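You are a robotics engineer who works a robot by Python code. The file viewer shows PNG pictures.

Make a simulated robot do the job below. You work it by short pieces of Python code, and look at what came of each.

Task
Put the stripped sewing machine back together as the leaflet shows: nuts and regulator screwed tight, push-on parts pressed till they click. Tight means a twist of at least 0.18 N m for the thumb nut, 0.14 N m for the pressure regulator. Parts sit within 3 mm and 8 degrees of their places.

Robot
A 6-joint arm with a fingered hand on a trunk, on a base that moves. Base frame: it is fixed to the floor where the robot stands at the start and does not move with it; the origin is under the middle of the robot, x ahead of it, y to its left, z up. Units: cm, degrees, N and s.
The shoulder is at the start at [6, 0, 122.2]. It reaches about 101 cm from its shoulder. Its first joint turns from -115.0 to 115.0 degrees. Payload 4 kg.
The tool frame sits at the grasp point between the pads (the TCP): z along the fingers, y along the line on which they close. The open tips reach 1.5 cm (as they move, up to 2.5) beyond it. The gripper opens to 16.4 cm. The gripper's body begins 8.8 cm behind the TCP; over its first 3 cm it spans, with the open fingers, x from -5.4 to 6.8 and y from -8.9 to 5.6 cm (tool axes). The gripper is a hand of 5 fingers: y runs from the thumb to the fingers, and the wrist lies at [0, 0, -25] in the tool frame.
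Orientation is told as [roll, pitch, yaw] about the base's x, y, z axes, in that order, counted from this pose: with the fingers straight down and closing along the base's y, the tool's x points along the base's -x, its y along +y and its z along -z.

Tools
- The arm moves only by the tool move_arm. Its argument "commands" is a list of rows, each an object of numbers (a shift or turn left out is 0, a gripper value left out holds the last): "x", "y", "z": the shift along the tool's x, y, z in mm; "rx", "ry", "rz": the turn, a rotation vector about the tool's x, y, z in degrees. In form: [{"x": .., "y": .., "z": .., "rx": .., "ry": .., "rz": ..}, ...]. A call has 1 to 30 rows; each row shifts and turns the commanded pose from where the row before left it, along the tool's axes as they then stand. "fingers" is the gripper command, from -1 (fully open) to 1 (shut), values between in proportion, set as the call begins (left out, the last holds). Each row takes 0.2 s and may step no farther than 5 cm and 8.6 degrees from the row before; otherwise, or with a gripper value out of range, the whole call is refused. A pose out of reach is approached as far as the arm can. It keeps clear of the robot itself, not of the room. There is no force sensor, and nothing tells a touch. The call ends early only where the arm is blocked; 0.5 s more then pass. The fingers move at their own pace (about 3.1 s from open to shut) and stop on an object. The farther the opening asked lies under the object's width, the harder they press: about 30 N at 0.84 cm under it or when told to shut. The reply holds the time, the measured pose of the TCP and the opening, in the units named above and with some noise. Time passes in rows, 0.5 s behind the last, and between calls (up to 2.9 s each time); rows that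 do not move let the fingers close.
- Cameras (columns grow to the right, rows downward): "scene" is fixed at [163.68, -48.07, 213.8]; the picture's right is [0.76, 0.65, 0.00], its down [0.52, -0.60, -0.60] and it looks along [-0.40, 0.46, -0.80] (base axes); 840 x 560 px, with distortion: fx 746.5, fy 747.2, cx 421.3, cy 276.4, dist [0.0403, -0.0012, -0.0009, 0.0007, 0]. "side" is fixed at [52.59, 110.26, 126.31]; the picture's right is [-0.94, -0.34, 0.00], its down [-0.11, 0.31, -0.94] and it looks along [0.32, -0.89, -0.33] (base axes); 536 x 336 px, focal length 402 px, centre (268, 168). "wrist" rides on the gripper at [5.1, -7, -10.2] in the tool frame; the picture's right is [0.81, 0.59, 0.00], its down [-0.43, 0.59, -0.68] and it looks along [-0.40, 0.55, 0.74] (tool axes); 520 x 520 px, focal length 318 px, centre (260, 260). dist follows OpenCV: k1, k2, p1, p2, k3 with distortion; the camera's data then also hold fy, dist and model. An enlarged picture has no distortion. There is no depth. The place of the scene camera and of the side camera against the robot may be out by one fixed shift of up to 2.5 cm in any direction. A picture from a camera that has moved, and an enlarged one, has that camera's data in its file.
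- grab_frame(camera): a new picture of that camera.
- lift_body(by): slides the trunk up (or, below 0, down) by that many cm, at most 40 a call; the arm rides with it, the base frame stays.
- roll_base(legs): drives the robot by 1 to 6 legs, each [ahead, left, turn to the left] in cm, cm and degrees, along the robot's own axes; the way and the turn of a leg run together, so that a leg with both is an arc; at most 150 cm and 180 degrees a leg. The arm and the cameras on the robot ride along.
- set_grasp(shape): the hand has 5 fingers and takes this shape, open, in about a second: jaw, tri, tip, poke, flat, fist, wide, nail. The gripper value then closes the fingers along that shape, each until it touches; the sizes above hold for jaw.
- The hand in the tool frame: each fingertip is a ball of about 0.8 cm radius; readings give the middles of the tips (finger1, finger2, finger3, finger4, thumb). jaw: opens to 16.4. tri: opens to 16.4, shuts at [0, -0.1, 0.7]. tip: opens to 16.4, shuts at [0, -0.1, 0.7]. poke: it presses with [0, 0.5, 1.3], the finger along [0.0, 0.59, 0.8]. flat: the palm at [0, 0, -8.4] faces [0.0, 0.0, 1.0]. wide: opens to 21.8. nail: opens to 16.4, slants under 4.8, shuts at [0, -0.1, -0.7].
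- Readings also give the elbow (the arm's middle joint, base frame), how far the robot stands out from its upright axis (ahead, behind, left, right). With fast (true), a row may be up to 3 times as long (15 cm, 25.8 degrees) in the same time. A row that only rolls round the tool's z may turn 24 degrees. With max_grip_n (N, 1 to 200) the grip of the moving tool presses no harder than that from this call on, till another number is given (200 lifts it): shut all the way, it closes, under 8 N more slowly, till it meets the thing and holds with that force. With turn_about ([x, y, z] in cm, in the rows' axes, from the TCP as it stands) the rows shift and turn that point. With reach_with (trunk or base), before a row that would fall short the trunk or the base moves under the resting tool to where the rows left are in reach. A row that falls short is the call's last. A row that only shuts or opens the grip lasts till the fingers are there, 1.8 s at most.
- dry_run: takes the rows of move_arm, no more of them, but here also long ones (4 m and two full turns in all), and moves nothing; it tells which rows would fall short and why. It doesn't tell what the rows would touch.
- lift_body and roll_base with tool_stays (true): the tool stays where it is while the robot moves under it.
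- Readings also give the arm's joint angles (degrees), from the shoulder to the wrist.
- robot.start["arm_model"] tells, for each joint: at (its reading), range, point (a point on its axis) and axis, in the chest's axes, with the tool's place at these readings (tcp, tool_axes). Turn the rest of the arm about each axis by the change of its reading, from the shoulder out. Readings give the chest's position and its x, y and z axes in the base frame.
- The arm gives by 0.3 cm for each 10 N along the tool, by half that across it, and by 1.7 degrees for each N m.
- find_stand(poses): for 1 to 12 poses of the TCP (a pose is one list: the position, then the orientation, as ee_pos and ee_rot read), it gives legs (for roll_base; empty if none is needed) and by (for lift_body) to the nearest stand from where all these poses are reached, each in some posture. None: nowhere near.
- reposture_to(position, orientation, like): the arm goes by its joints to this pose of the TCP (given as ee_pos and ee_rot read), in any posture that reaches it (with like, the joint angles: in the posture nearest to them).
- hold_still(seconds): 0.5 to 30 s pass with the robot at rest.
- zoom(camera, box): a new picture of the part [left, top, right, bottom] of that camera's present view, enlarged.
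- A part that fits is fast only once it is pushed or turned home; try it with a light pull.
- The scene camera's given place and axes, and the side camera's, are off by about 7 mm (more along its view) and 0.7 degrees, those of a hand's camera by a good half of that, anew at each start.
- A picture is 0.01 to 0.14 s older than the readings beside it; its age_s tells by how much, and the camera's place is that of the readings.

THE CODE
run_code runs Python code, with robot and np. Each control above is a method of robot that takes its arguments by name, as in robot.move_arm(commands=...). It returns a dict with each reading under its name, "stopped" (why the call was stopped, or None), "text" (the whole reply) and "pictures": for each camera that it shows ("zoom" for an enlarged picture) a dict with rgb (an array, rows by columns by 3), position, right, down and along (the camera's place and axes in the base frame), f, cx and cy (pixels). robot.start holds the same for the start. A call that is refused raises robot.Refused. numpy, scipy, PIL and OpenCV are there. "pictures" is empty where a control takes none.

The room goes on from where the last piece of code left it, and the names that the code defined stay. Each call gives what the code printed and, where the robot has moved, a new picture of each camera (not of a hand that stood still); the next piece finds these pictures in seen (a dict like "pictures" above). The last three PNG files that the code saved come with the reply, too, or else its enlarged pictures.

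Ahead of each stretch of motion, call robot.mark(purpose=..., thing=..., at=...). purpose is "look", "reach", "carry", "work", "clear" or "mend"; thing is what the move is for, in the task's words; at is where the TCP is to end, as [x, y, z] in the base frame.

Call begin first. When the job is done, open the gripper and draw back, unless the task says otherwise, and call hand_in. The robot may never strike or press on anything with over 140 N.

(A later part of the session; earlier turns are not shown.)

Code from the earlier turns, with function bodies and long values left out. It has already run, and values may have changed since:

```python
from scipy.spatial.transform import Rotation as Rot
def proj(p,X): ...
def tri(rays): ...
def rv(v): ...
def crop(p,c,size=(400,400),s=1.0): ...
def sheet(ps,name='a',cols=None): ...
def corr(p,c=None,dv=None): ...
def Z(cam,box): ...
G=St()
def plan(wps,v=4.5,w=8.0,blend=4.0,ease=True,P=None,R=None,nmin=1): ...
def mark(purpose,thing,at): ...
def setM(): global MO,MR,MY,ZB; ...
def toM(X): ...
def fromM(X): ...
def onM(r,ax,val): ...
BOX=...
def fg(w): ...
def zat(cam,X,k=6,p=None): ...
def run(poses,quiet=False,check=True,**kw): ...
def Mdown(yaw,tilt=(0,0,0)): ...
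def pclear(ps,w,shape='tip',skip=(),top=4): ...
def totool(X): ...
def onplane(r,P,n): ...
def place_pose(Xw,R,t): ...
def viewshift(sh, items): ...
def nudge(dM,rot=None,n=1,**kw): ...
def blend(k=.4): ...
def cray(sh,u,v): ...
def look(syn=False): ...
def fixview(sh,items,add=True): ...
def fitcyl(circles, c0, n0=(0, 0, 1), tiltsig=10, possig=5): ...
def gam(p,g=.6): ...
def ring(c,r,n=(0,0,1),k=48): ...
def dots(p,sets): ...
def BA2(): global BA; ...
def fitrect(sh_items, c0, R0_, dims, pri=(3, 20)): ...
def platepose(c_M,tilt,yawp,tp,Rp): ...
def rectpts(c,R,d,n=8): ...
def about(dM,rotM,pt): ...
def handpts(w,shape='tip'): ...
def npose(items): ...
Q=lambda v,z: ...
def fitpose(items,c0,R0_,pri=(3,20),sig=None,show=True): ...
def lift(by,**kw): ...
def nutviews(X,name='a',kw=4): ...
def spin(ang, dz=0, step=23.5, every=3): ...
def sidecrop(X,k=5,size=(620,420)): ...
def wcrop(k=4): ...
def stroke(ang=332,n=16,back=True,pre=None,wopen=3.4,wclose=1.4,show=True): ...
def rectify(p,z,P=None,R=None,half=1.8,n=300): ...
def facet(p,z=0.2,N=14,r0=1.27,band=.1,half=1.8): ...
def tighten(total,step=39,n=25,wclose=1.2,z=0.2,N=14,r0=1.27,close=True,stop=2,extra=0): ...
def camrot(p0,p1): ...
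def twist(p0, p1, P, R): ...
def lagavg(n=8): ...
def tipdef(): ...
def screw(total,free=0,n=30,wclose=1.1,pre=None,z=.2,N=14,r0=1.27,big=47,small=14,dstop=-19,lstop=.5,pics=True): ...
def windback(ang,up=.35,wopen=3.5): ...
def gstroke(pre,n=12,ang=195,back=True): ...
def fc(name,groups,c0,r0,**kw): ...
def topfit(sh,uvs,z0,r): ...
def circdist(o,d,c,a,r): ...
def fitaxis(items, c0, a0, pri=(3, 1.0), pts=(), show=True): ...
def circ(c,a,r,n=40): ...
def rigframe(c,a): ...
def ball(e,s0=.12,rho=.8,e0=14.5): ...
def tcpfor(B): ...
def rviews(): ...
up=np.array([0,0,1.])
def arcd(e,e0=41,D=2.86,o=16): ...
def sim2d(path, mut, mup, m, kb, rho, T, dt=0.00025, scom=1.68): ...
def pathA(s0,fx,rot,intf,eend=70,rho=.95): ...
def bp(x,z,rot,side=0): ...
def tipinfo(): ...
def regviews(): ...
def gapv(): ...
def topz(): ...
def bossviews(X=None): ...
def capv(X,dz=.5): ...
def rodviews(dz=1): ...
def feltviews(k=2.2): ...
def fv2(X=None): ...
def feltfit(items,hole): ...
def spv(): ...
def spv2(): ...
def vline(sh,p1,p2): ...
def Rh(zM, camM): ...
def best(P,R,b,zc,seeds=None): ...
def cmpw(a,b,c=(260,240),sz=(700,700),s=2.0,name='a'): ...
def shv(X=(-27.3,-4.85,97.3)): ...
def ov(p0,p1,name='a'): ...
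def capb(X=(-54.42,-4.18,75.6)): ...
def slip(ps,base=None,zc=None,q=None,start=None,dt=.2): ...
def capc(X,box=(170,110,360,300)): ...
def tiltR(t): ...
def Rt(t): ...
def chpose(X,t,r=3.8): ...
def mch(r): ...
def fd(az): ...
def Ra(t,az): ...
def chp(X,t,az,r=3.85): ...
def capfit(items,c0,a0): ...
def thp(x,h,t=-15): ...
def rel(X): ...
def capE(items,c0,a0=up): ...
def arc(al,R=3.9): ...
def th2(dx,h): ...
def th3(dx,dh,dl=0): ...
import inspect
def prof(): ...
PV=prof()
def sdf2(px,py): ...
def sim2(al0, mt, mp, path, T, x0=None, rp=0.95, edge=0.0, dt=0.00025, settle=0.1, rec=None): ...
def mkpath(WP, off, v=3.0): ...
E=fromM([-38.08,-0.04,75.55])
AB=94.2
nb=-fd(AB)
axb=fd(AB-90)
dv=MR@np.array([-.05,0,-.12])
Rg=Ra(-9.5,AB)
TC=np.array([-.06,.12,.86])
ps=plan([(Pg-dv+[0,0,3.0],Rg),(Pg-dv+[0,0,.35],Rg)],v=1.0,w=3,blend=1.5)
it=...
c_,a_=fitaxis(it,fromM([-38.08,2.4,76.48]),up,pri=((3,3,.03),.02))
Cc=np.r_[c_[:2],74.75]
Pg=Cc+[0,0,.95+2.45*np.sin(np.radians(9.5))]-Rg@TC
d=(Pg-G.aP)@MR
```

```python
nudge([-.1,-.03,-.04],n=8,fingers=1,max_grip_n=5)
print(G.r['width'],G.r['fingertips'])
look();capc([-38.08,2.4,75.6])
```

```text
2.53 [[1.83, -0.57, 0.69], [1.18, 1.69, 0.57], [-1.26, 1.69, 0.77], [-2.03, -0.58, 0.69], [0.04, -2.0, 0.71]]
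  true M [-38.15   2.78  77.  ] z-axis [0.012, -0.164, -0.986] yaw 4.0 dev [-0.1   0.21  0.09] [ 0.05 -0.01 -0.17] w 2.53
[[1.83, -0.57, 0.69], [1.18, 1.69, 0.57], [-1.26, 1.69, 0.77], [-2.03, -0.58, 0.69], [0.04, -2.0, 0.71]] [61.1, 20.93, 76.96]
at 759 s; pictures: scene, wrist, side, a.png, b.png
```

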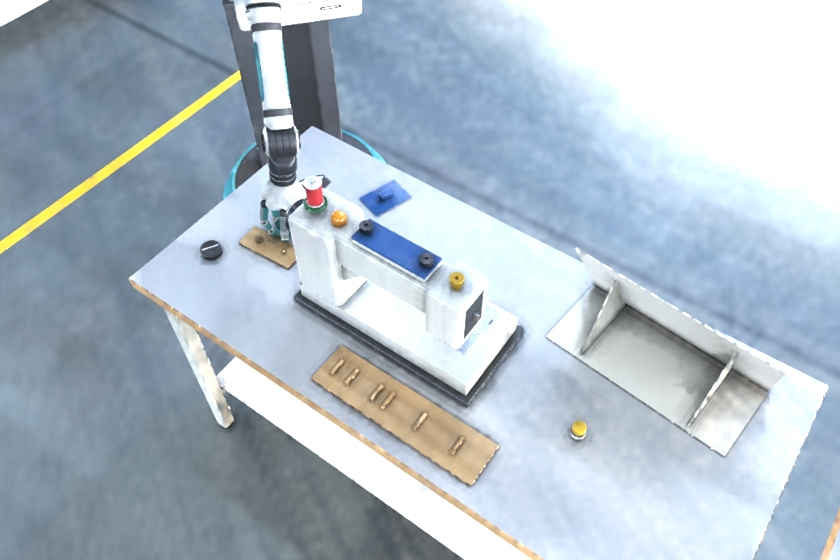

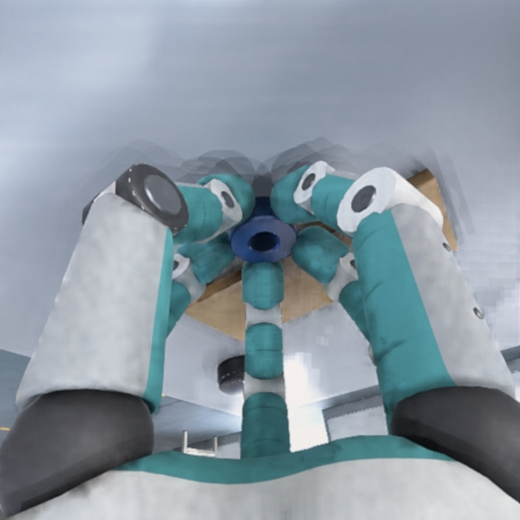

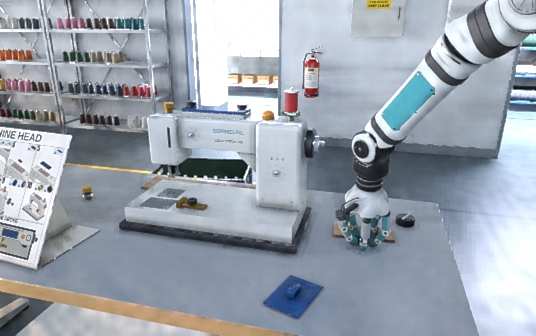

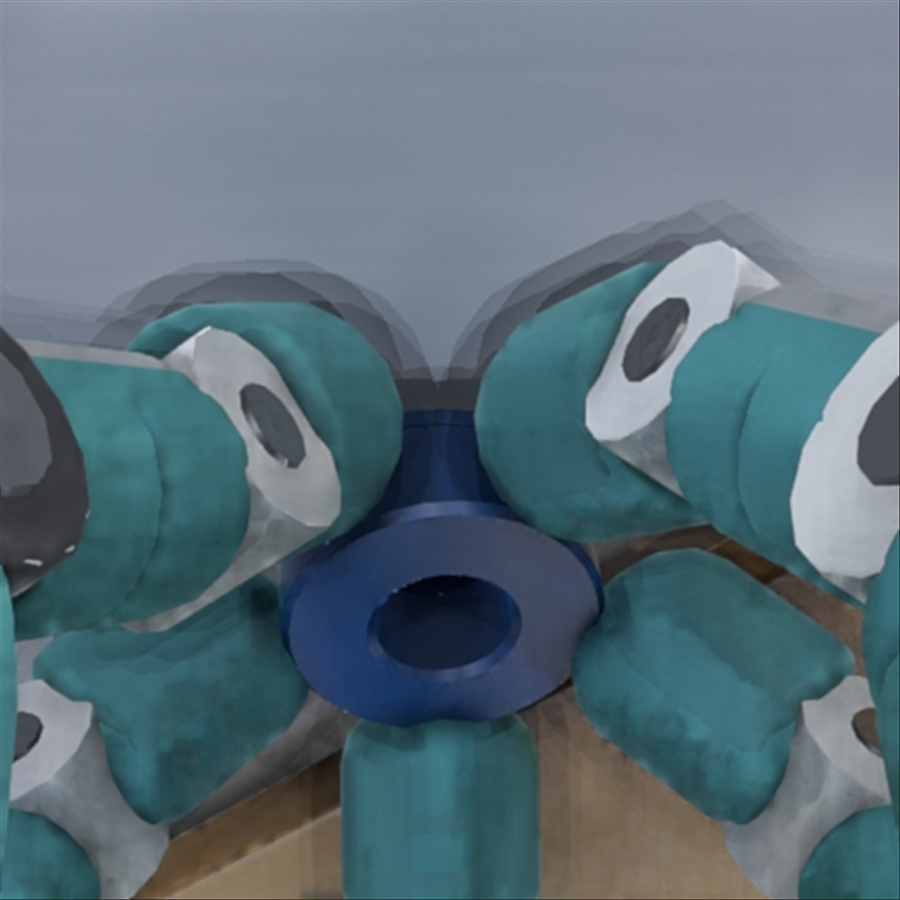

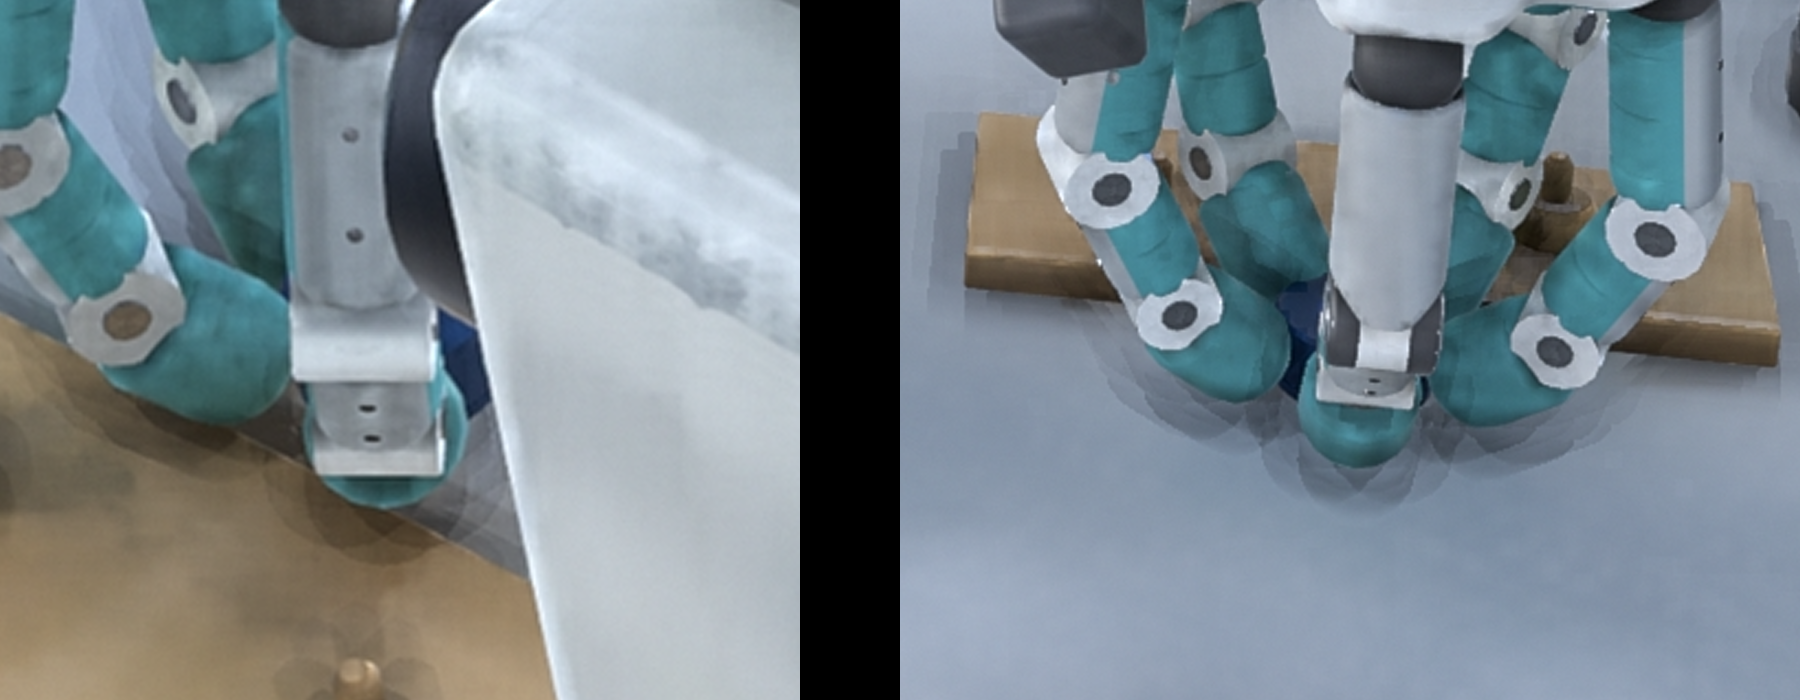

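```python
it=[('a',[(282,632),(295,585),(330,545),(400,508),(450,502),(500,508),(575,545),(603,590),(560,688),(500,716),(440,726),(380,719),(320,693)],-.08,1.5),
    ('a',[(415,425),(440,423),(468,425)],-1.1,1.5),
    ('a',[(367,628),(385,592),(445,573),(505,590),(521,622),(500,665),(445,683),(390,668)],0,.70)]
c_,a_=fitaxis(it,fromM([-38.08,2.4,76.48]),up,pri=(3,1))
c_,a_=fitaxis(it[:2],fromM([-38.08,2.4,76.48]),up,pri=(3,1))
ct=G.aR.T@(c_-G.aP);at=G.aR.T@a_;print(ct,at,np.degrees(np.arctan2(at[1],-at[2])))
zA=Z('wrist',[170,110,360,300])
```

```text
axis c [-38.18   2.6   76.62] dir [-0.039, 0.03, 0.999] azim 142.6 elev 87.2 res 0.045
  axis c [-38.18   2.58  76.61] dir [-0.036, 0.022, 0.999] azim 147.9 elev 87.6 res 0.029
[-0.05  0.14  0.42] [-0.03  0.14 -0.99] 8.031083727781027
at 759 s; pictures: 1816_zoom.png
```

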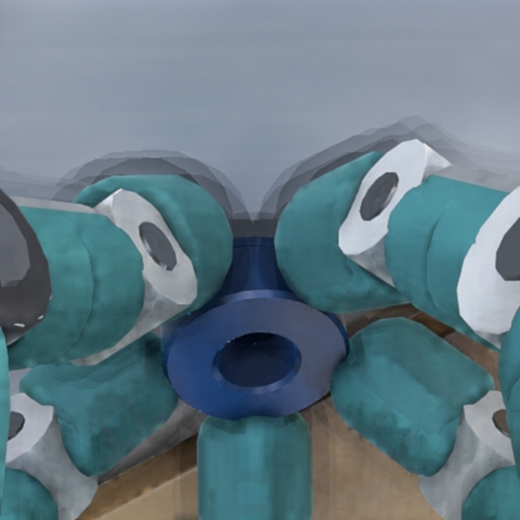

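```python
def leanpose(t,ct,at,hp=1.0):
    R=Ra(t,AB+180);F=np.array([0,1.98,.86])
    P=E*[1,1,0]+[0,0,74.75+hp]-R@F
    P=P-axb*((P+R@ct-E)@axb)
    a=R@at;al=np.arctan2(a@-nb,a[2]);cm=P+R@ct-a*.85;x,h=(cm-E)@-nb,cm[2]-74.75
    c,s=np.cos(al),np.sin(al);xs=np.linspace(3,-1,801);rx=-xs;ry=np.full(801,.8-h)
    d=sdf2(rx*c-ry*s,rx*s+ry*c)[0];i=np.argmax(d<0) if (d<0).any() else d.argmin()
    foot=h+(-PV[:,0]*s+PV[:,1]*c).min()
    print('alpha %.1f CoM x %.2f h %.2f foot h %.2f gap %.2f rho(from foot) %.2f'%(np.degrees(al),xs[i],h,foot,d[i],1.46-(rx[i]*c-ry[i]*s)))
    return P-nb*(xs[i]-x),R
for t in (28,31,33,35,38): Pl,Rl=leanpose(t,ct,at)
Pl,Rl=leanpose(34,ct,at)
cm_t=ct-at*.85;c0=G.P+G.R@cm_t;c1=Pl+Rl@cm_t-nb*.5+[0,0,.5]
ps=[]
N=27
sm=lambda x:(lambda y:y*y*(3-2*y))(np.clip(x,0,1))
for i in range(1,N+1):
    s=i/N;k=np.clip((s-.06)/.94,0,1);k=k-np.sin(2*np.pi*k)/(2*np.pi)*.18
    lean=9.5+(34-9.5)*sm((s-.3)/.7)
    R=rv(-axb*lean)@Mdown(AB-90+180*k)
    c=c0+(c1-c0)*sm((s-.35)/.65);c[2]=c0[2]+1.6*sm(s/.16)+(c1[2]-c0[2]-1.6)*sm((s-.6)/.4)
    ps.append((c-R@cm_t,R))
print(np.degrees(Rot.from_matrix(ps[-1][1]@Rl.T).magnitude()),max(np.degrees(Rot.from_matrix(a[1]@b[1].T).magnitude()) for a,b in zip(ps,ps[1:])))
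BOX['board1']=([-45.9,-6.4,74.7],[-30.6,0.0,75.55]);BOX['peg1']=([-42.4,-3.9,75.5],[-40.9,-2.3,77.35]);BOX['peg2']=([-34.5,-3,75.5],[-33.85,-2.4,76.55])
pclear(ps[3:],2.5,'jaw',top=8);print(slip(ps)*.019)
```

```text
alpha 36.0 CoM x 0.42 h 1.57 foot h 0.30 gap -0.00 rho(from foot) 1.35
alpha 39.0 CoM x 0.29 h 1.67 foot h 0.35 gap -0.00 rho(from foot) 1.14
alpha 41.0 CoM x 0.21 h 1.74 foot h 0.39 gap -0.00 rho(from foot) 1.00
alpha 43.0 CoM x 0.13 h 1.80 foot h 0.43 gap -0.00 rho(from foot) 0.88
alpha 46.0 CoM x 0.02 h 1.90 foot h 0.49 gap -0.00 rho(from foot) 0.69
alpha 42.0 CoM x 0.17 h 1.77 foot h 0.41 gap -0.00 rho(from foot) 0.93
7.571542682779294e-15 8.542900257112322
24 rows, ikerr 0.00 q end [  0.  54.   0.  95. -78.  24. -64.] min [  0.  54.   0.  81. -78.  23. -64.] max [  6.  56.   0.  95. -10.  35.  34.] [(0.81, 'table', 'f2', 21), (0.88, 'table', 'f3', 23), (1.2, 'board1', 'f1', 20), (1.38, 'board1', 'f4', 23), (1.44, 'board1', 'f2', 23), (1.55, 'table', 'f1', 13), (1.56, 'board1', 'f3', 21), (1.71, 'board1', 'thumb', 14)]
[ 0.02 -0.1   0.04]
at 759 s; pictures: none, as the robot has not moved
```

```python
src=inspect.getsource(sim2).replace("def sim2(al0,mt,mp,path,T,x0=None,","def sim3(al0,mt,mp,path,T,x0=None,h0=None,").replace("    if x0 is None:","    if h0 is not None: h=h0.copy()\n    if x0 is None:")
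exec(src)
st=[(33,.55,1.47),(36,.42,1.57),(39,.29,1.67),(42,.17,1.77)]
mts=[.3,.5,.8];dxs=[0,.1,.25]
g=[(s,m,dx) for s in st for m in mts for dx in dxs]
a0=np.array([q[0][0] for q in g],float);x0=np.array([q[0][1]+q[2] for q in g]);h0=np.array([q[0][2] for q in g]);mt=np.array([q[1] for q in g])
far=lambda t,*_:np.tile([20.,20.],(len(g),1))
x,h,al,_=sim3(a0,mt,np.ones(len(g)),far,.5,x0=x0,h0=h0);print(al.reshape(4,-1).round(0));print(x.reshape(4,-1).round(2))
ar=np.radians(a0);p0=np.c_[x0+2.45*np.cos(ar)+.8*np.sin(ar),h0-2.45*np.sin(ar)+.8*np.cos(ar)]
for dirn in (0,20):
    mv=lambda t,*_:p0+2.5*t*np.array([np.cos(np.radians(dirn)),-np.sin(np.radians(dirn))])
    x,h,al,_=sim3(a0,mt,np.ones(len(g)),mv,.8,x0=x0,h0=h0);print(al.reshape(4,-1).round(0))
```

```text
[[15. 16. 15. 40. 38. 30. 42. 39. 34.]
 [17. 16. 16. 48. 43. 38. 49. 44. 40.]
 [16. 16. 18. 88. 49. 45. 59. 51. 46.]
 [-0. 15. 16. 88. 91. 52. 81. 62. 53.]]
[[1.48 1.47 1.49 0.72 0.77 0.96 0.68 0.73 0.85]
 [1.44 1.46 1.46 0.62 0.67 0.76 0.61 0.66 0.73]
 [1.47 1.44 1.4  1.38 0.61 0.65 0.58 0.59 0.64]
 [1.56 1.52 1.46 1.39 1.43 0.59 0.95 0.58 0.58]]
[[15. 16. 17. 22. 21. 21. 43. 40. 35.]
 [15. 15. 16. 22. 22. 21. 49. 45. 40.]
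 [15. 15. 15. 24. 25. 24. 90. 51. 46.]
 [15. 18. 18. 26. 26. 25. 65. 90. 51.]]
[[22. 23. 23. 28. 27. 26. 43. 40. 35.]
 [22. 22. 23. 30. 29. 28. 49. 45. 40.]
 [23. 22. 22. 33. 30. 29. 57. 51. 45.]
 [23. 23. 23. 34. 32. 29. 90. 90. 51.]]
at 759 s; pictures: none, as the robot has not moved
```

```python
TL=32.5
Pl,Rl=leanpose(TL,ct,at)
c1=Pl+Rl@cm_t-nb*.4+[0,0,.45]
ps=[];N=29
for i in range(1,N+1):
    s=i/N;k=np.clip((s-.06)/.94,0,1);k=k-np.sin(2*np.pi*k)/(2*np.pi)*.2
    lean=9.5+(TL-9.5)*sm((s-.3)/.7)
    R=rv(-axb*lean)@Mdown(AB-90+180*k)
    c=c0+(c1-c0)*sm((s-.35)/.65);c[2]=c0[2]+1.5*sm(s/.16)+(c1[2]-c0[2]-1.5)*sm((s-.6)/.4)
    ps.append((c-R@cm_t,R))
mark('mend','blue cap',Pl)
run(ps)
look();capc([-38.08,1.0,76.2]);zB=Z('wrist',[170,110,360,300]);ov(zA,zB,'c')
```

```text
alpha 40.5 CoM x 0.23 h 1.72 foot h 0.38 gap -0.00 rho(from foot) 1.03
t 765.4 pos [61.04 19.62 77.89] rot [-32.5, 0.2, 9.7] w 2.58 err [-0.03  0.04 -0.1 ] [-0.03  0.2   0.3 ] q [0.7, 54.2, 0.0, 94.0, -72.6, 23.2, -69.5] stop None
  true M [-38.25   1.24  77.98] z-axis [0.038, -0.535, -0.844] yaw -175.6 dev [-0.03 -0.   -0.01] [0.02 0.24 0.22] w 2.58
[[1.9, -0.72, 0.58], [1.22, 1.6, 0.54], [-1.26, 1.59, 0.63], [-2.01, -0.61, 0.78], [-0.01, -2.07, 0.72]] [61.04, 19.62, 77.89]
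at 765 s; pictures: scene, wrist, side, a.png, b.png, c.png
```

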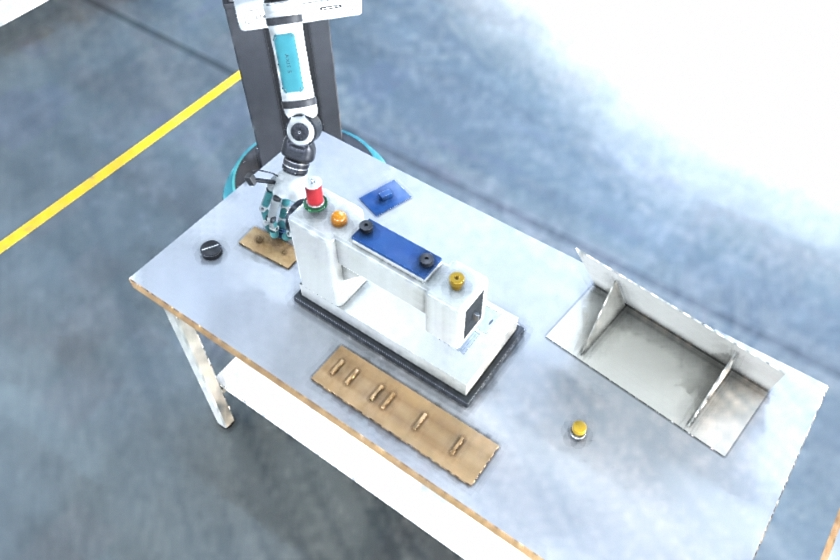

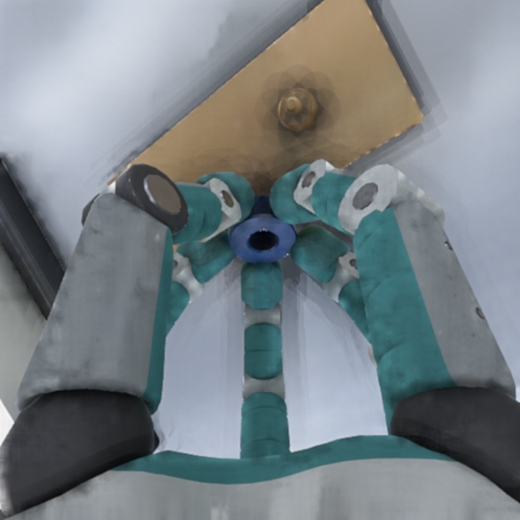

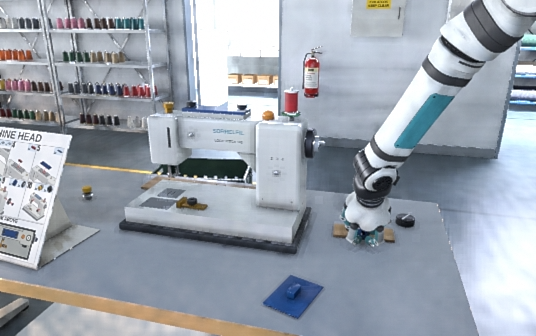

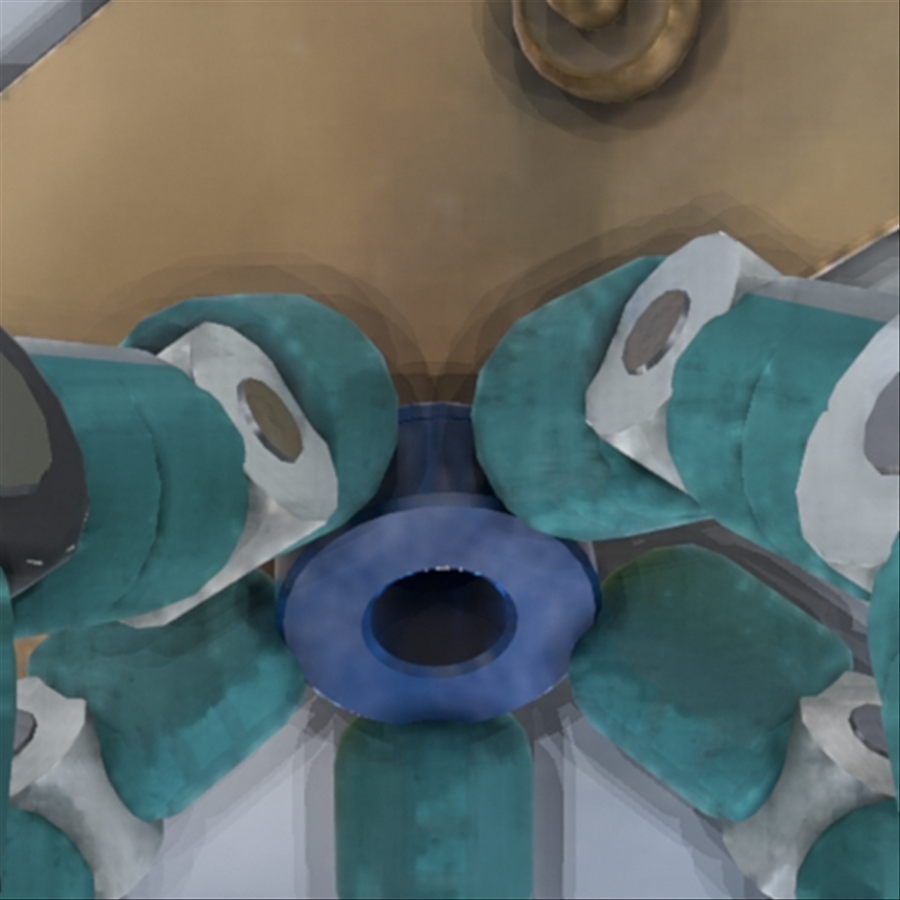

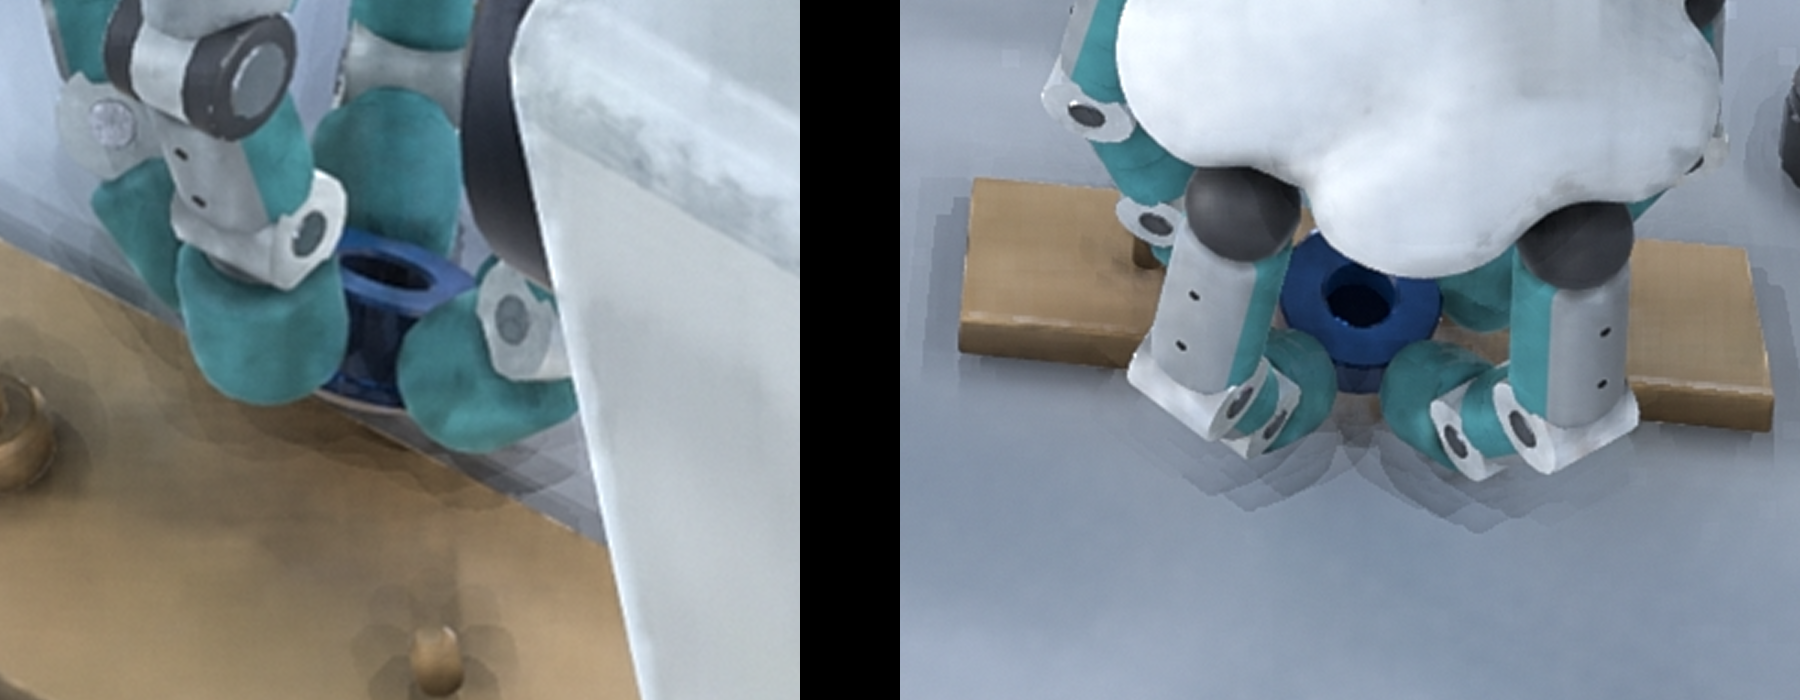

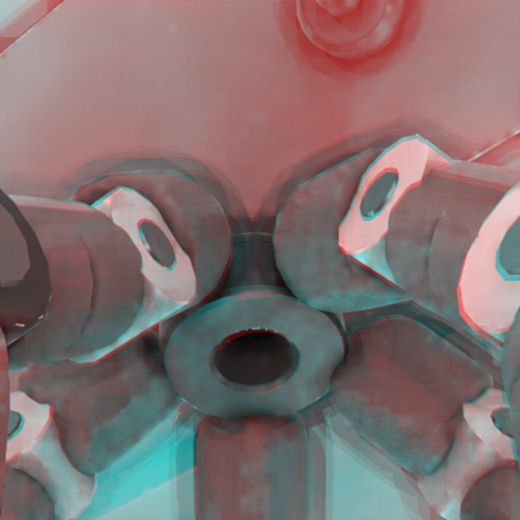

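```python
it=[('a',[(277,622),(290,580),(325,540),(395,500),(445,493),(495,500),(570,545),(598,590),(555,685),(495,714),(436,724),(376,717),(315,690)],-.08,1.5),
    ('a',[(410,419),(436,417),(464,420)],-1.1,1.5)]
c_,a_=fitaxis(it,G.aP+G.aR@ct,G.aR@at,pri=(3,1))
ct2=G.aR.T@(c_-G.aP);at2=G.aR.T@a_;print(ct2,at2,np.degrees(np.arctan2(at2[1],-at2[2])))
for uv in [(820,275),(898,227),(20,672)]: print('front top',onM(cray('a',*uv),2,75.55).round(2))
for uv in [(5,92),(105,3)]: print('back top',onM(cray('a',*uv),2,75.55).round(2))
for uv in [(5,246),(150,312),(500,493),(600,540)]: print('scene front top',onM(cray('b',*uv),2,75.55).round(2))
for uv in [(962,352),(1120,366),(1650,421),(1770,430)]: print('side bot',onM(cray('b',*uv),2,74.75).round(2))
Pl,Rl=leanpose(TL,ct2,at2,.97);print((Pl-G.aP)@MR)
```

```text
axis c [-38.16   1.07  77.51] dir [-0.029, 0.633, 0.773] azim 92.6 elev 50.7 res 0.058
[-0.08  0.1   0.48] [-0.02  0.12 -0.99] 6.857570489550249
front top [-42.31  -0.27  75.55]
front top [-43.09  -0.34  75.55]
front top [-32.35  -0.4   75.55]
back top [-35.61  -5.9   75.55]
back top [-37.09  -6.03  75.55]
scene front top [-44.13  -0.34  75.55]
scene front top [-41.73  -0.08  75.55]
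scene front top [-35.77   0.25  75.55]
scene front top [-34.14   0.4   75.55]
side bot [-30.9    0.36  74.75]
side bot [-33.87   0.1   74.75]
side bot [-43.62  -0.41  74.75]
side bot [-45.79  -0.66  74.75]
alpha 39.4 CoM x 0.34 h 1.64 foot h 0.32 gap -0.00 rho(from foot) 1.19
[ 0.01 -0.24 -0.47]
at 765 s; pictures: none, as the robot has not moved
```

```python
nudge([.01,-.33,-.47],n=3)
look();capc([-38.08,1.0,76.2]);print((Pl-G.aP)@MR)
```

```text
true M [-38.2    0.84  77.51] z-axis [0.038, -0.535, -0.844] yaw -175.7 dev [ 0.01 -0.07 -0.  ] [0.03 0.13 0.06] w 2.59
[[1.9, -0.72, 0.58], [1.22, 1.6, 0.54], [-1.26, 1.59, 0.63], [-2.01, -0.61, 0.78], [-0.01, -2.07, 0.72]] [61.17, 19.36, 77.59]
[-0.04  0.16 -0.01]
at 766 s; pictures: scene, wrist, side, a.png, b.png
```

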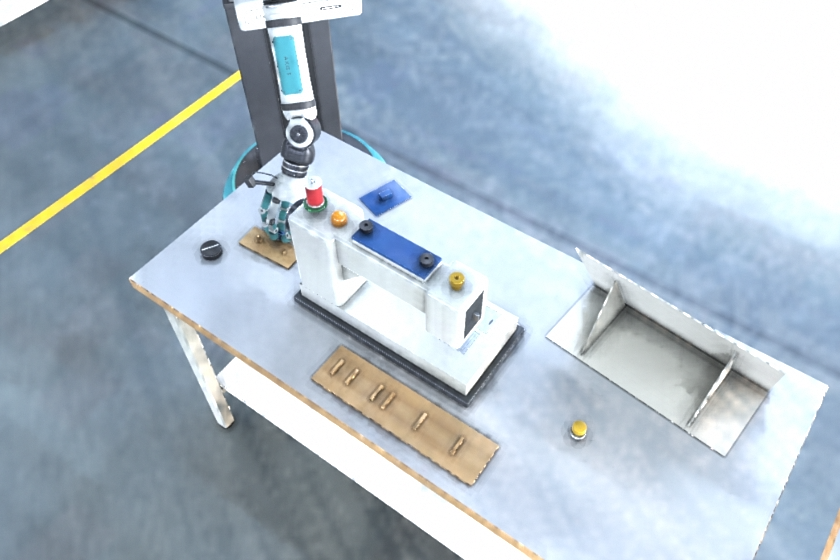

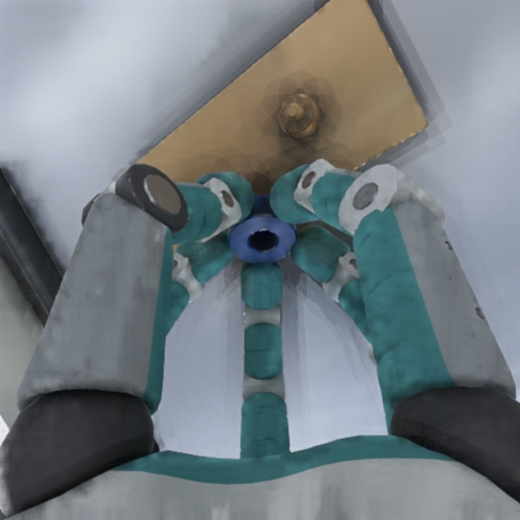

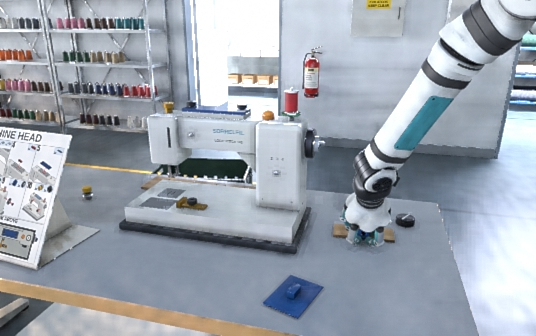

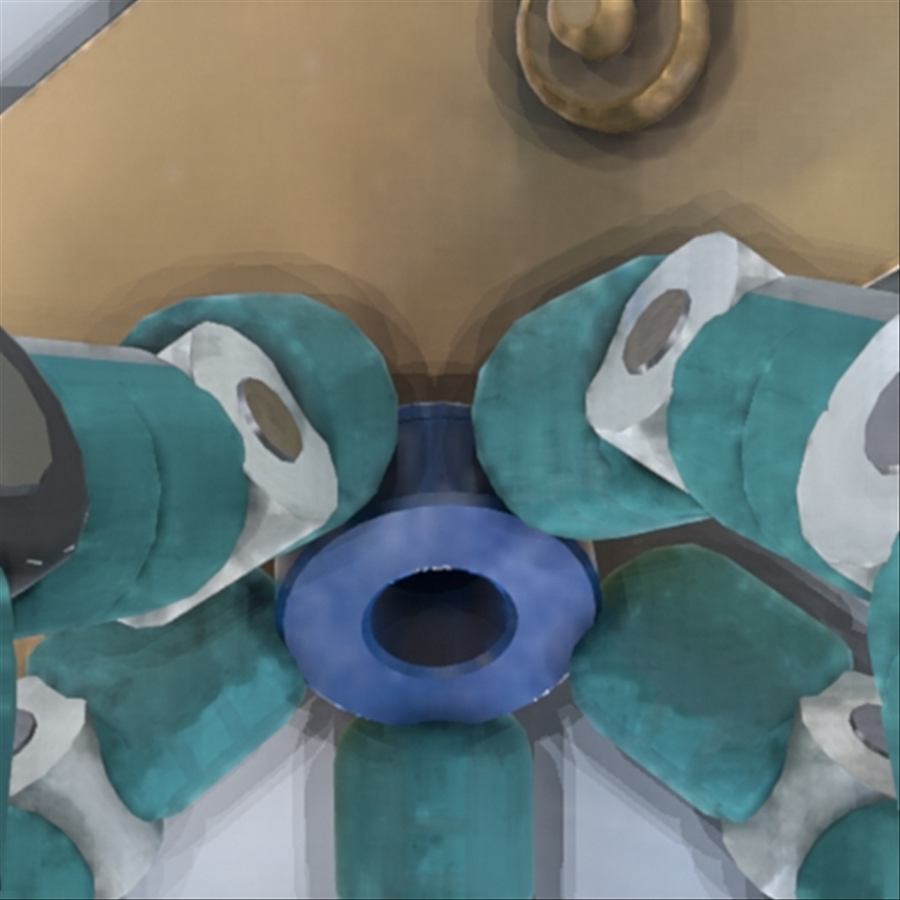

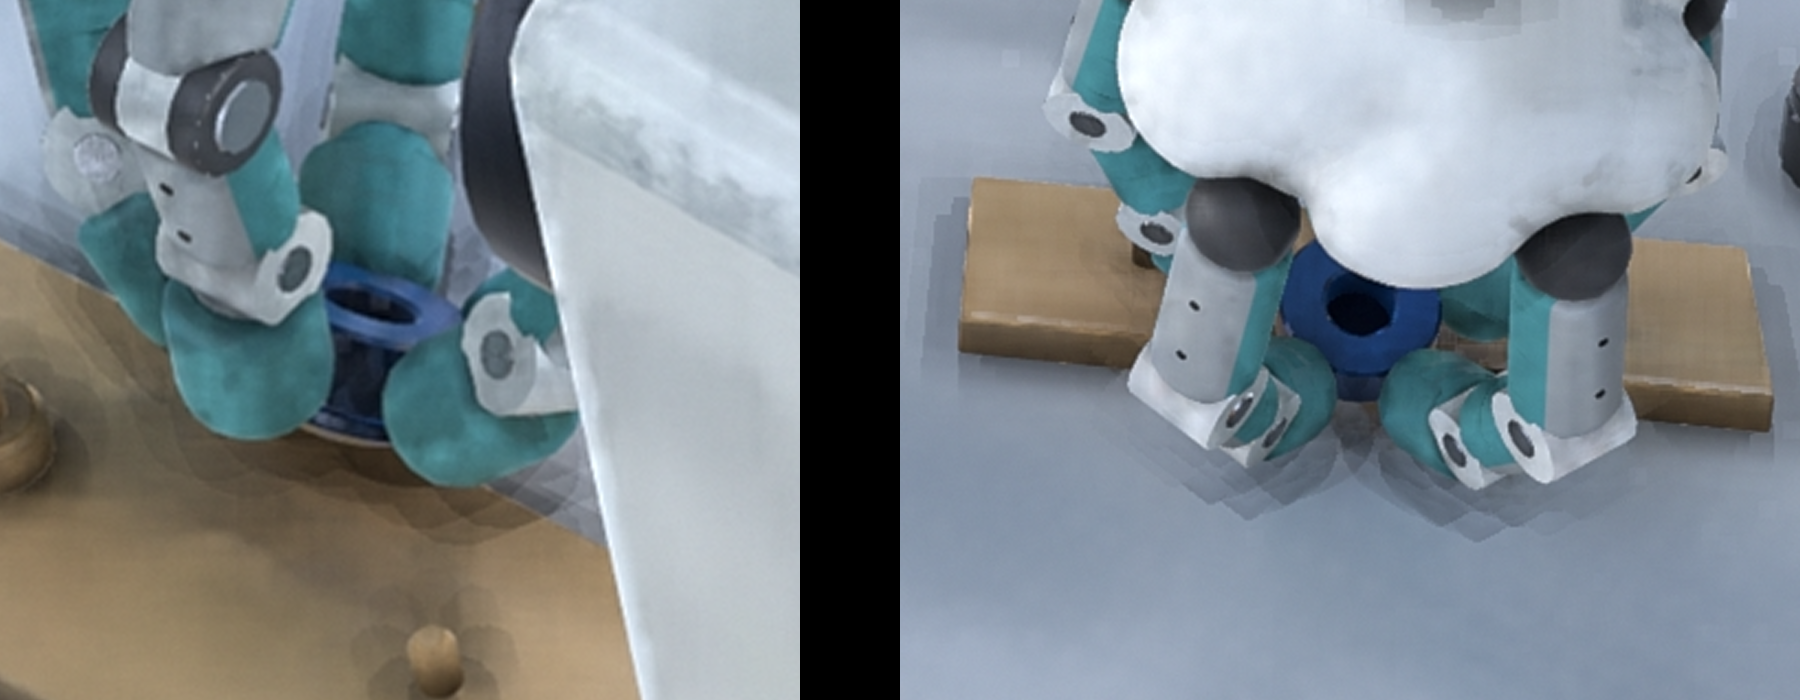

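```python
X,e=tri([cray('b',375,304),cray('b',1358,305)]);print(toM(X),e)
X,e=tri([cray('b',375,304),cray('b',1358,305),cray('a',440,621)]);print(toM(X),e)
print(toM(G.aP+G.aR@ct2))
zs=zat('scene',fromM([-38,1,76]),6);zd=zat('side',fromM([-38,1,76]),6)
cc=G.aP+G.aR@ct2;aa=G.aR@at2
edge=np.array([E+axb*t for t in np.linspace(-7,7,30)])
F2=[G.aP+G.aR@np.array([sx*1.44,1.98,.86]) for sx in (1,-1)];print([toM(f) for f in F2])
sets=[circ(cc-aa*.08,aa,1.5),circ(cc,aa,.7),circ(cc-aa*1.36,aa,1.46),edge]
A=dots(crop(zs,proj(corr(zs),cc),(900,900),5),sets);B=dots(crop(zd,proj(corr(zd),cc),(900,900),5),sets+[edge-[0,0,.8]])
sheet([A,B],'b',2)
```

```text
[-38.19   0.88  77.12] [0.05 0.05]
[-38.16   0.76  77.12] [0.11 0.08 0.12]
[-38.11   0.68  77.05]
[array([-39.73,   1.94,  75.73]), array([-36.86,   2.16,  75.72])]
at 766 s; pictures: b.png
```

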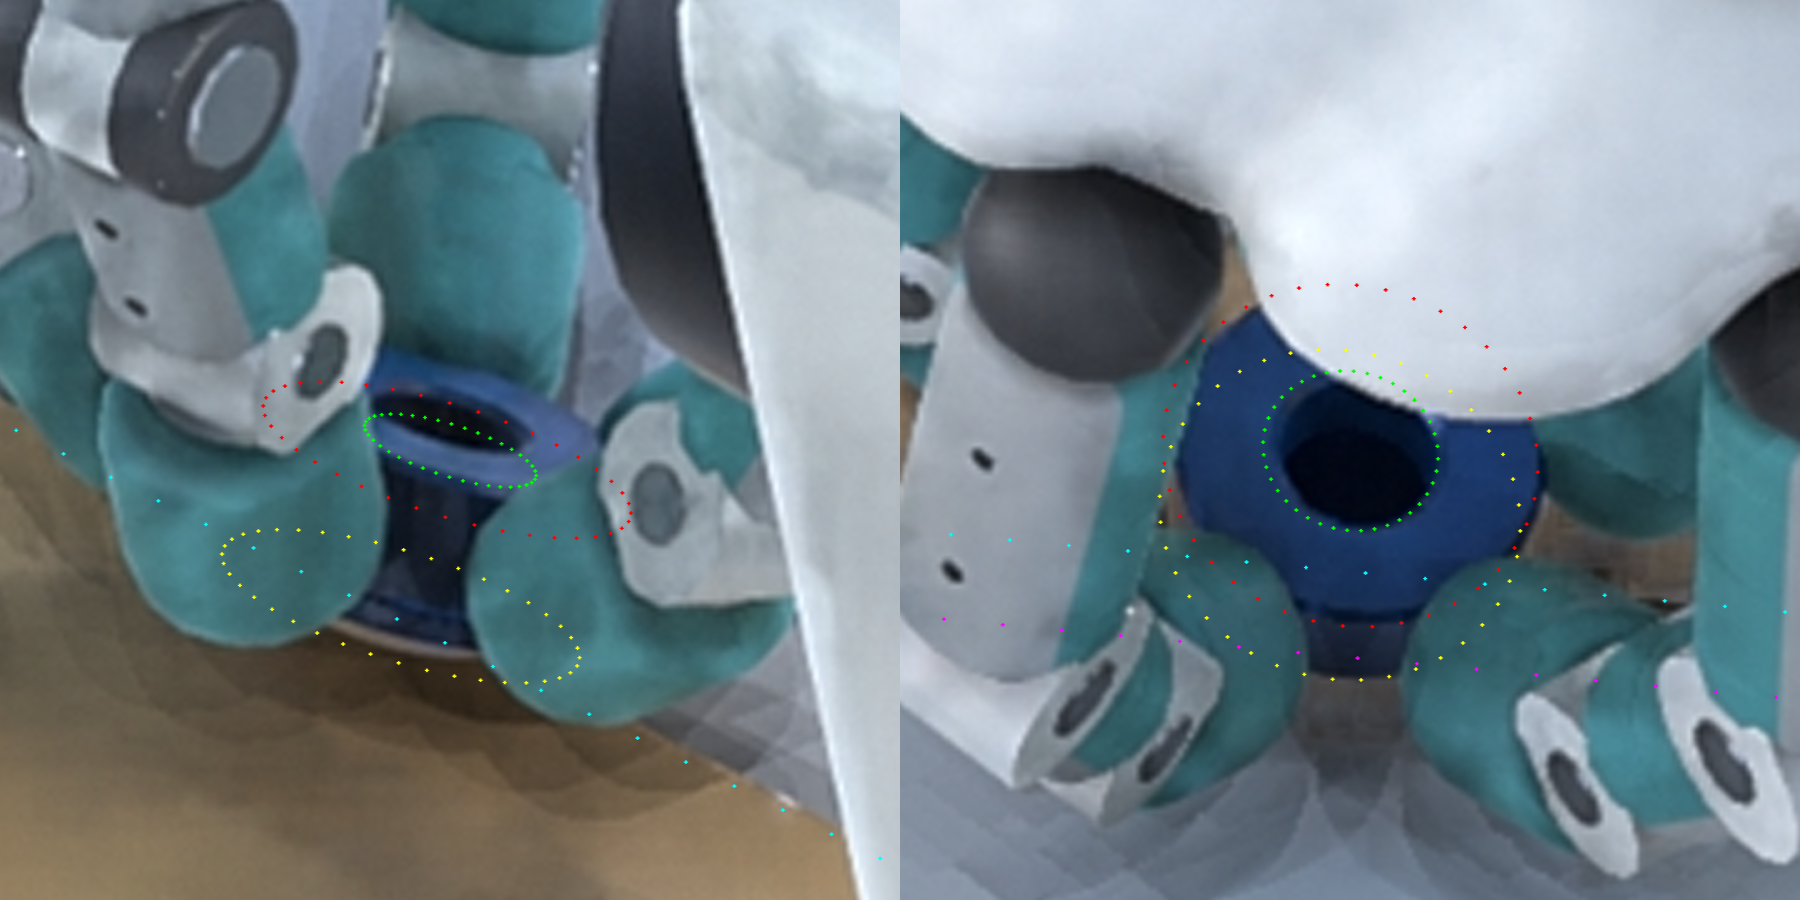

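```python
P0=G.P.copy();ps=[]
for dx,dh in [(0,.08),(.22,.3),(.55,.53),(.85,.74),(.95,.8)]:
    ps.append((P0+nb*dx+[0,0,dh],G.R))
run(ps,fingers=fg(6.0))
look();capc([-38.08,1.0,76.2])
```

```text
t 768.9 pos [61.31 18.49 78.47] rot [-32.1, -0.1, 9.5] w 6.13 err [0.04 0.17 0.15] [ 0.41 -0.03  0.1 ] q [1.7, 54.6, 0.0, 92.2, -69.3, 23.1, -73.7] stop None
  true M [-38.21   0.04  78.26] z-axis [0.04, -0.532, -0.846] yaw -175.6 dev [-0.06  0.08 -0.06] [0.23 0.08 0.16] w 6.13
[[3.55, -1.21, 0.5], [2.51, 3.45, 0.74], [-2.42, 3.36, 0.83], [-3.65, -1.19, 0.56], [-0.02, -3.77, 0.67]] [61.31, 18.49, 78.47]
at 769 s; pictures: scene, wrist, side, a.png, b.png
```

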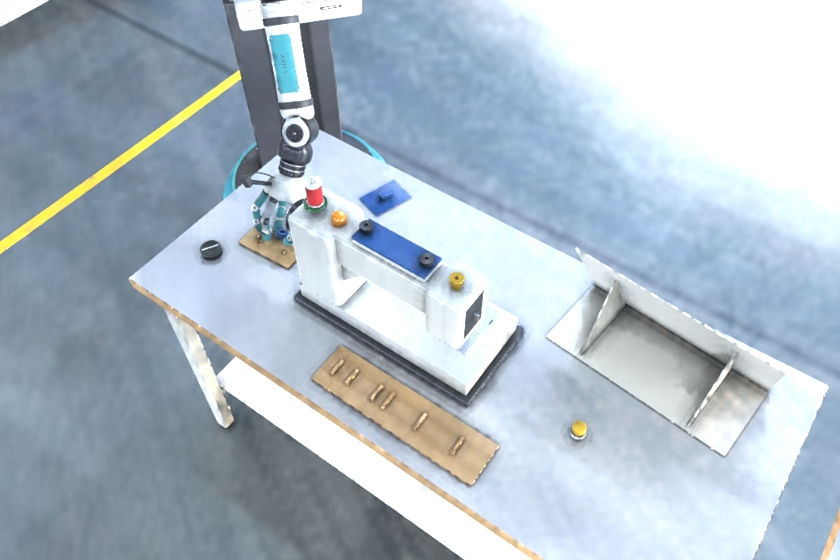

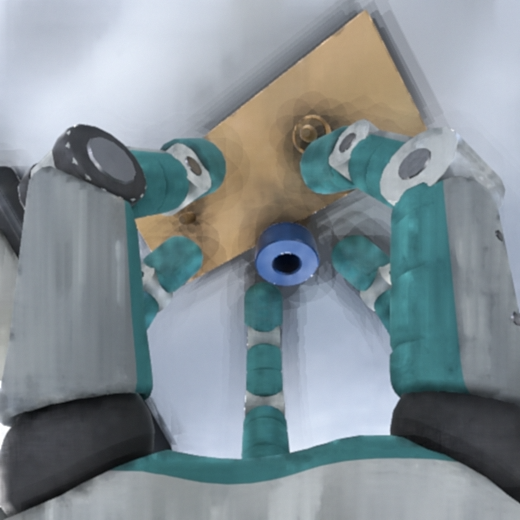

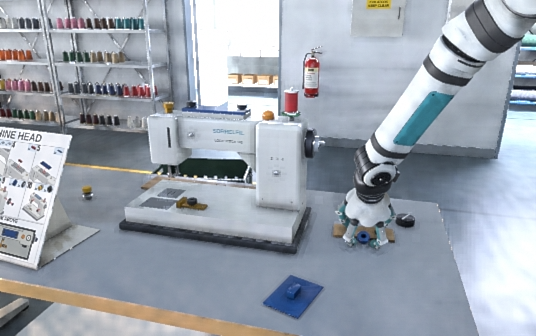

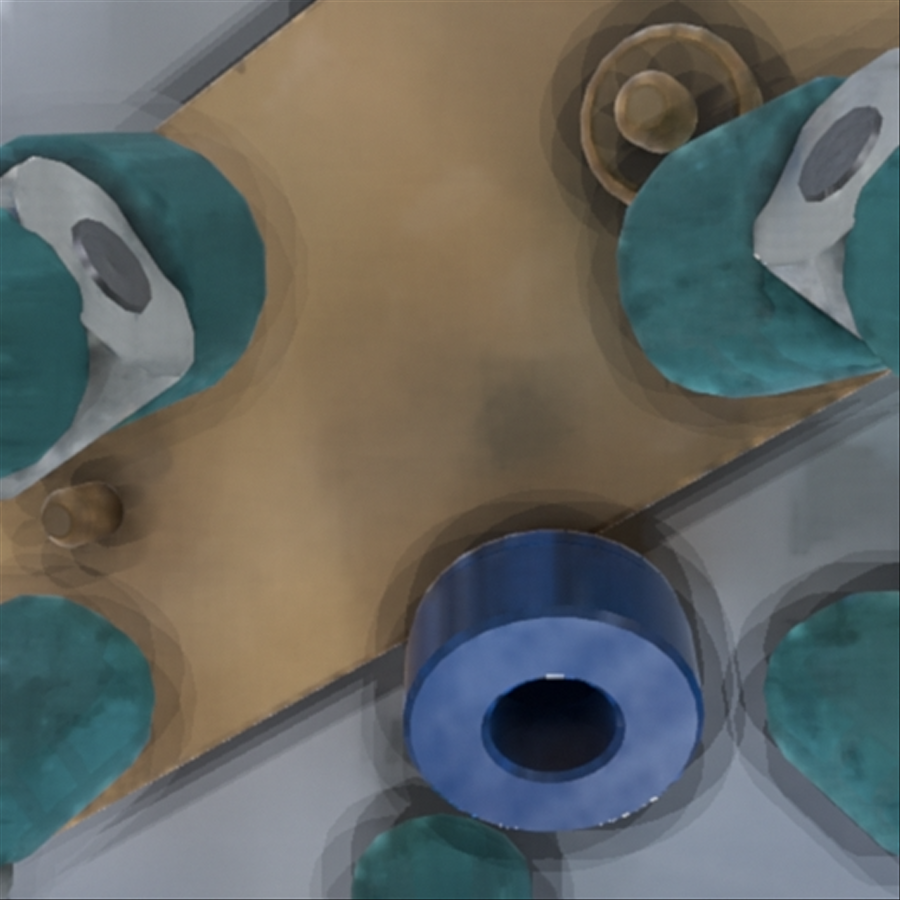

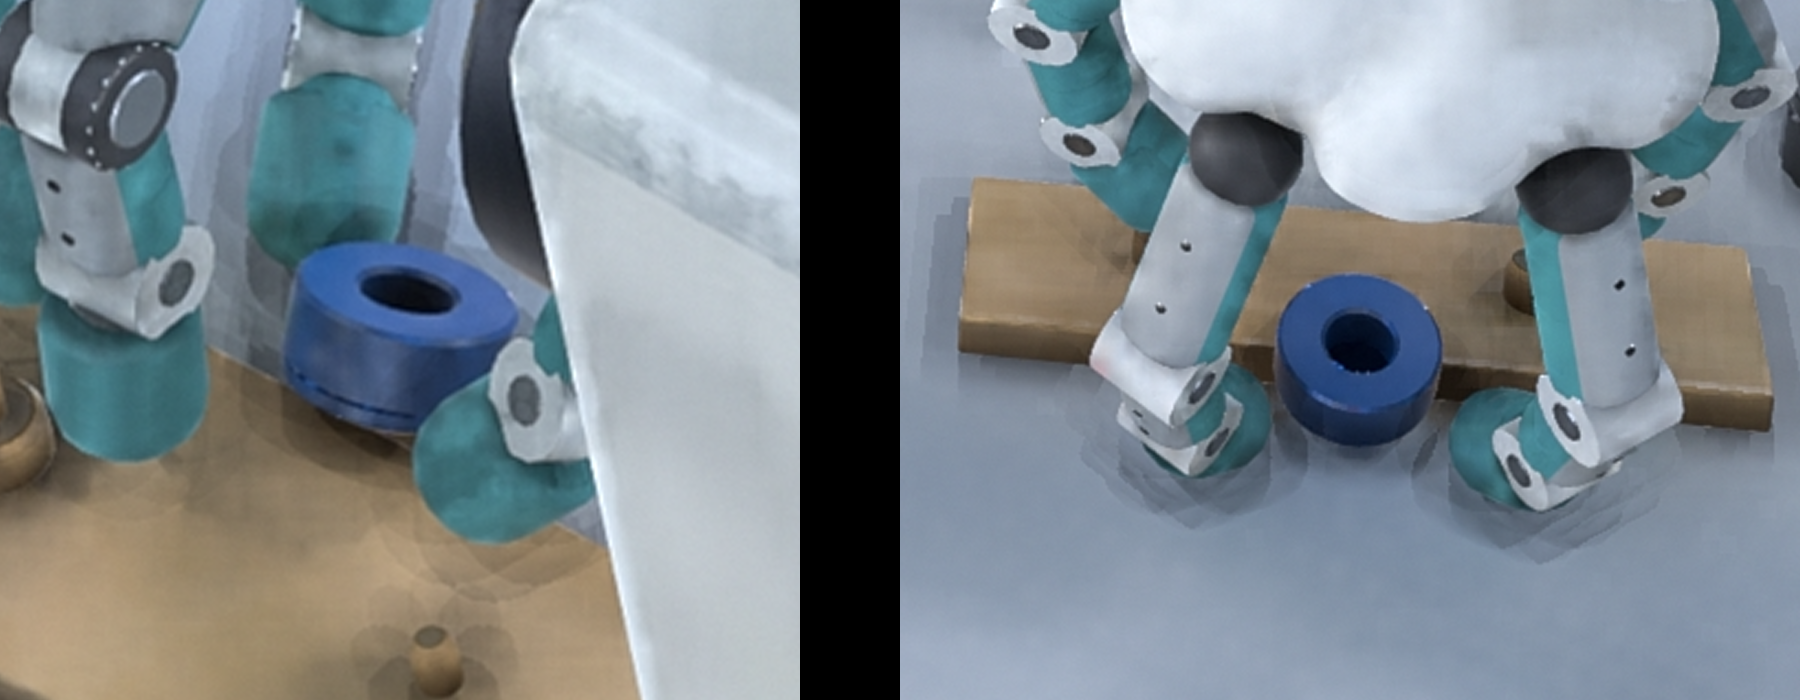

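```python
it=[('a',[(404,725),(420,675),(470,630),(550,608),(630,628),(685,672),(704,720),(685,775),(630,818),(555,831),(480,818),(425,778)],-.08,1.5),
    ('a',[(470,560),(510,543),(555,538),(600,545),(640,565)],-1.1,1.5),
    ('b',[(1277,335),(1300,293),(1358,274),(1415,293),(1441,342),(1420,392),(1360,412),(1300,390)],-.08,1.5),
    ('b',[(297,280),(330,247),(400,244),(470,268),(517,310),(440,346),(380,338),(320,312)],-.08,1.5)]
c_,a_=capE(it,fromM([-38.1,1.5,76.7]),fd(94)*.45+up)
c2,a2=capE(it[:2],fromM([-38.1,1.5,76.7]),fd(94)*.45+up)
c3,a3=capE(it[2:],fromM([-38.1,1.5,76.7]),fd(94)*.45+up)
for uv in [(70,825),(250,725),(395,648),(620,522),(750,452),(885,373)]: print('front top',onM(cray('a',*uv),2,75.55).round(2))
```

```text
axis c [-38.25   1.43  76.7 ] dir [0.031, 0.491, 0.871] azim 86.4 elev 60.5 res 0.209
  bore-face centre (x,lat,h) [-1.48 -0.06  1.15] tilt fwd -29.2 lat 3.8
  axis c [-38.32   1.36  76.92] dir [0.028, 0.503, 0.864] azim 86.8 elev 59.8 res 0.059
  bore-face centre (x,lat,h) [-1.41 -0.14  1.37] tilt fwd -30.0 lat 3.7
  axis c [-38.25   1.54  76.73] dir [0.01, 0.5, 0.866] azim 88.9 elev 60.0 res 0.086
  bore-face centre (x,lat,h) [-1.59 -0.05  1.18] tilt fwd -29.9 lat 2.7
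front top [-31.69   0.33  75.55]
front top [-34.58   0.14  75.55]
front top [-36.64   0.04  75.55]
front top [-39.51  -0.16  75.55]
front top [-40.98  -0.24  75.55]
front top [-42.42  -0.37  75.55]
at 769 s; pictures: none, as the robot has not moved
```

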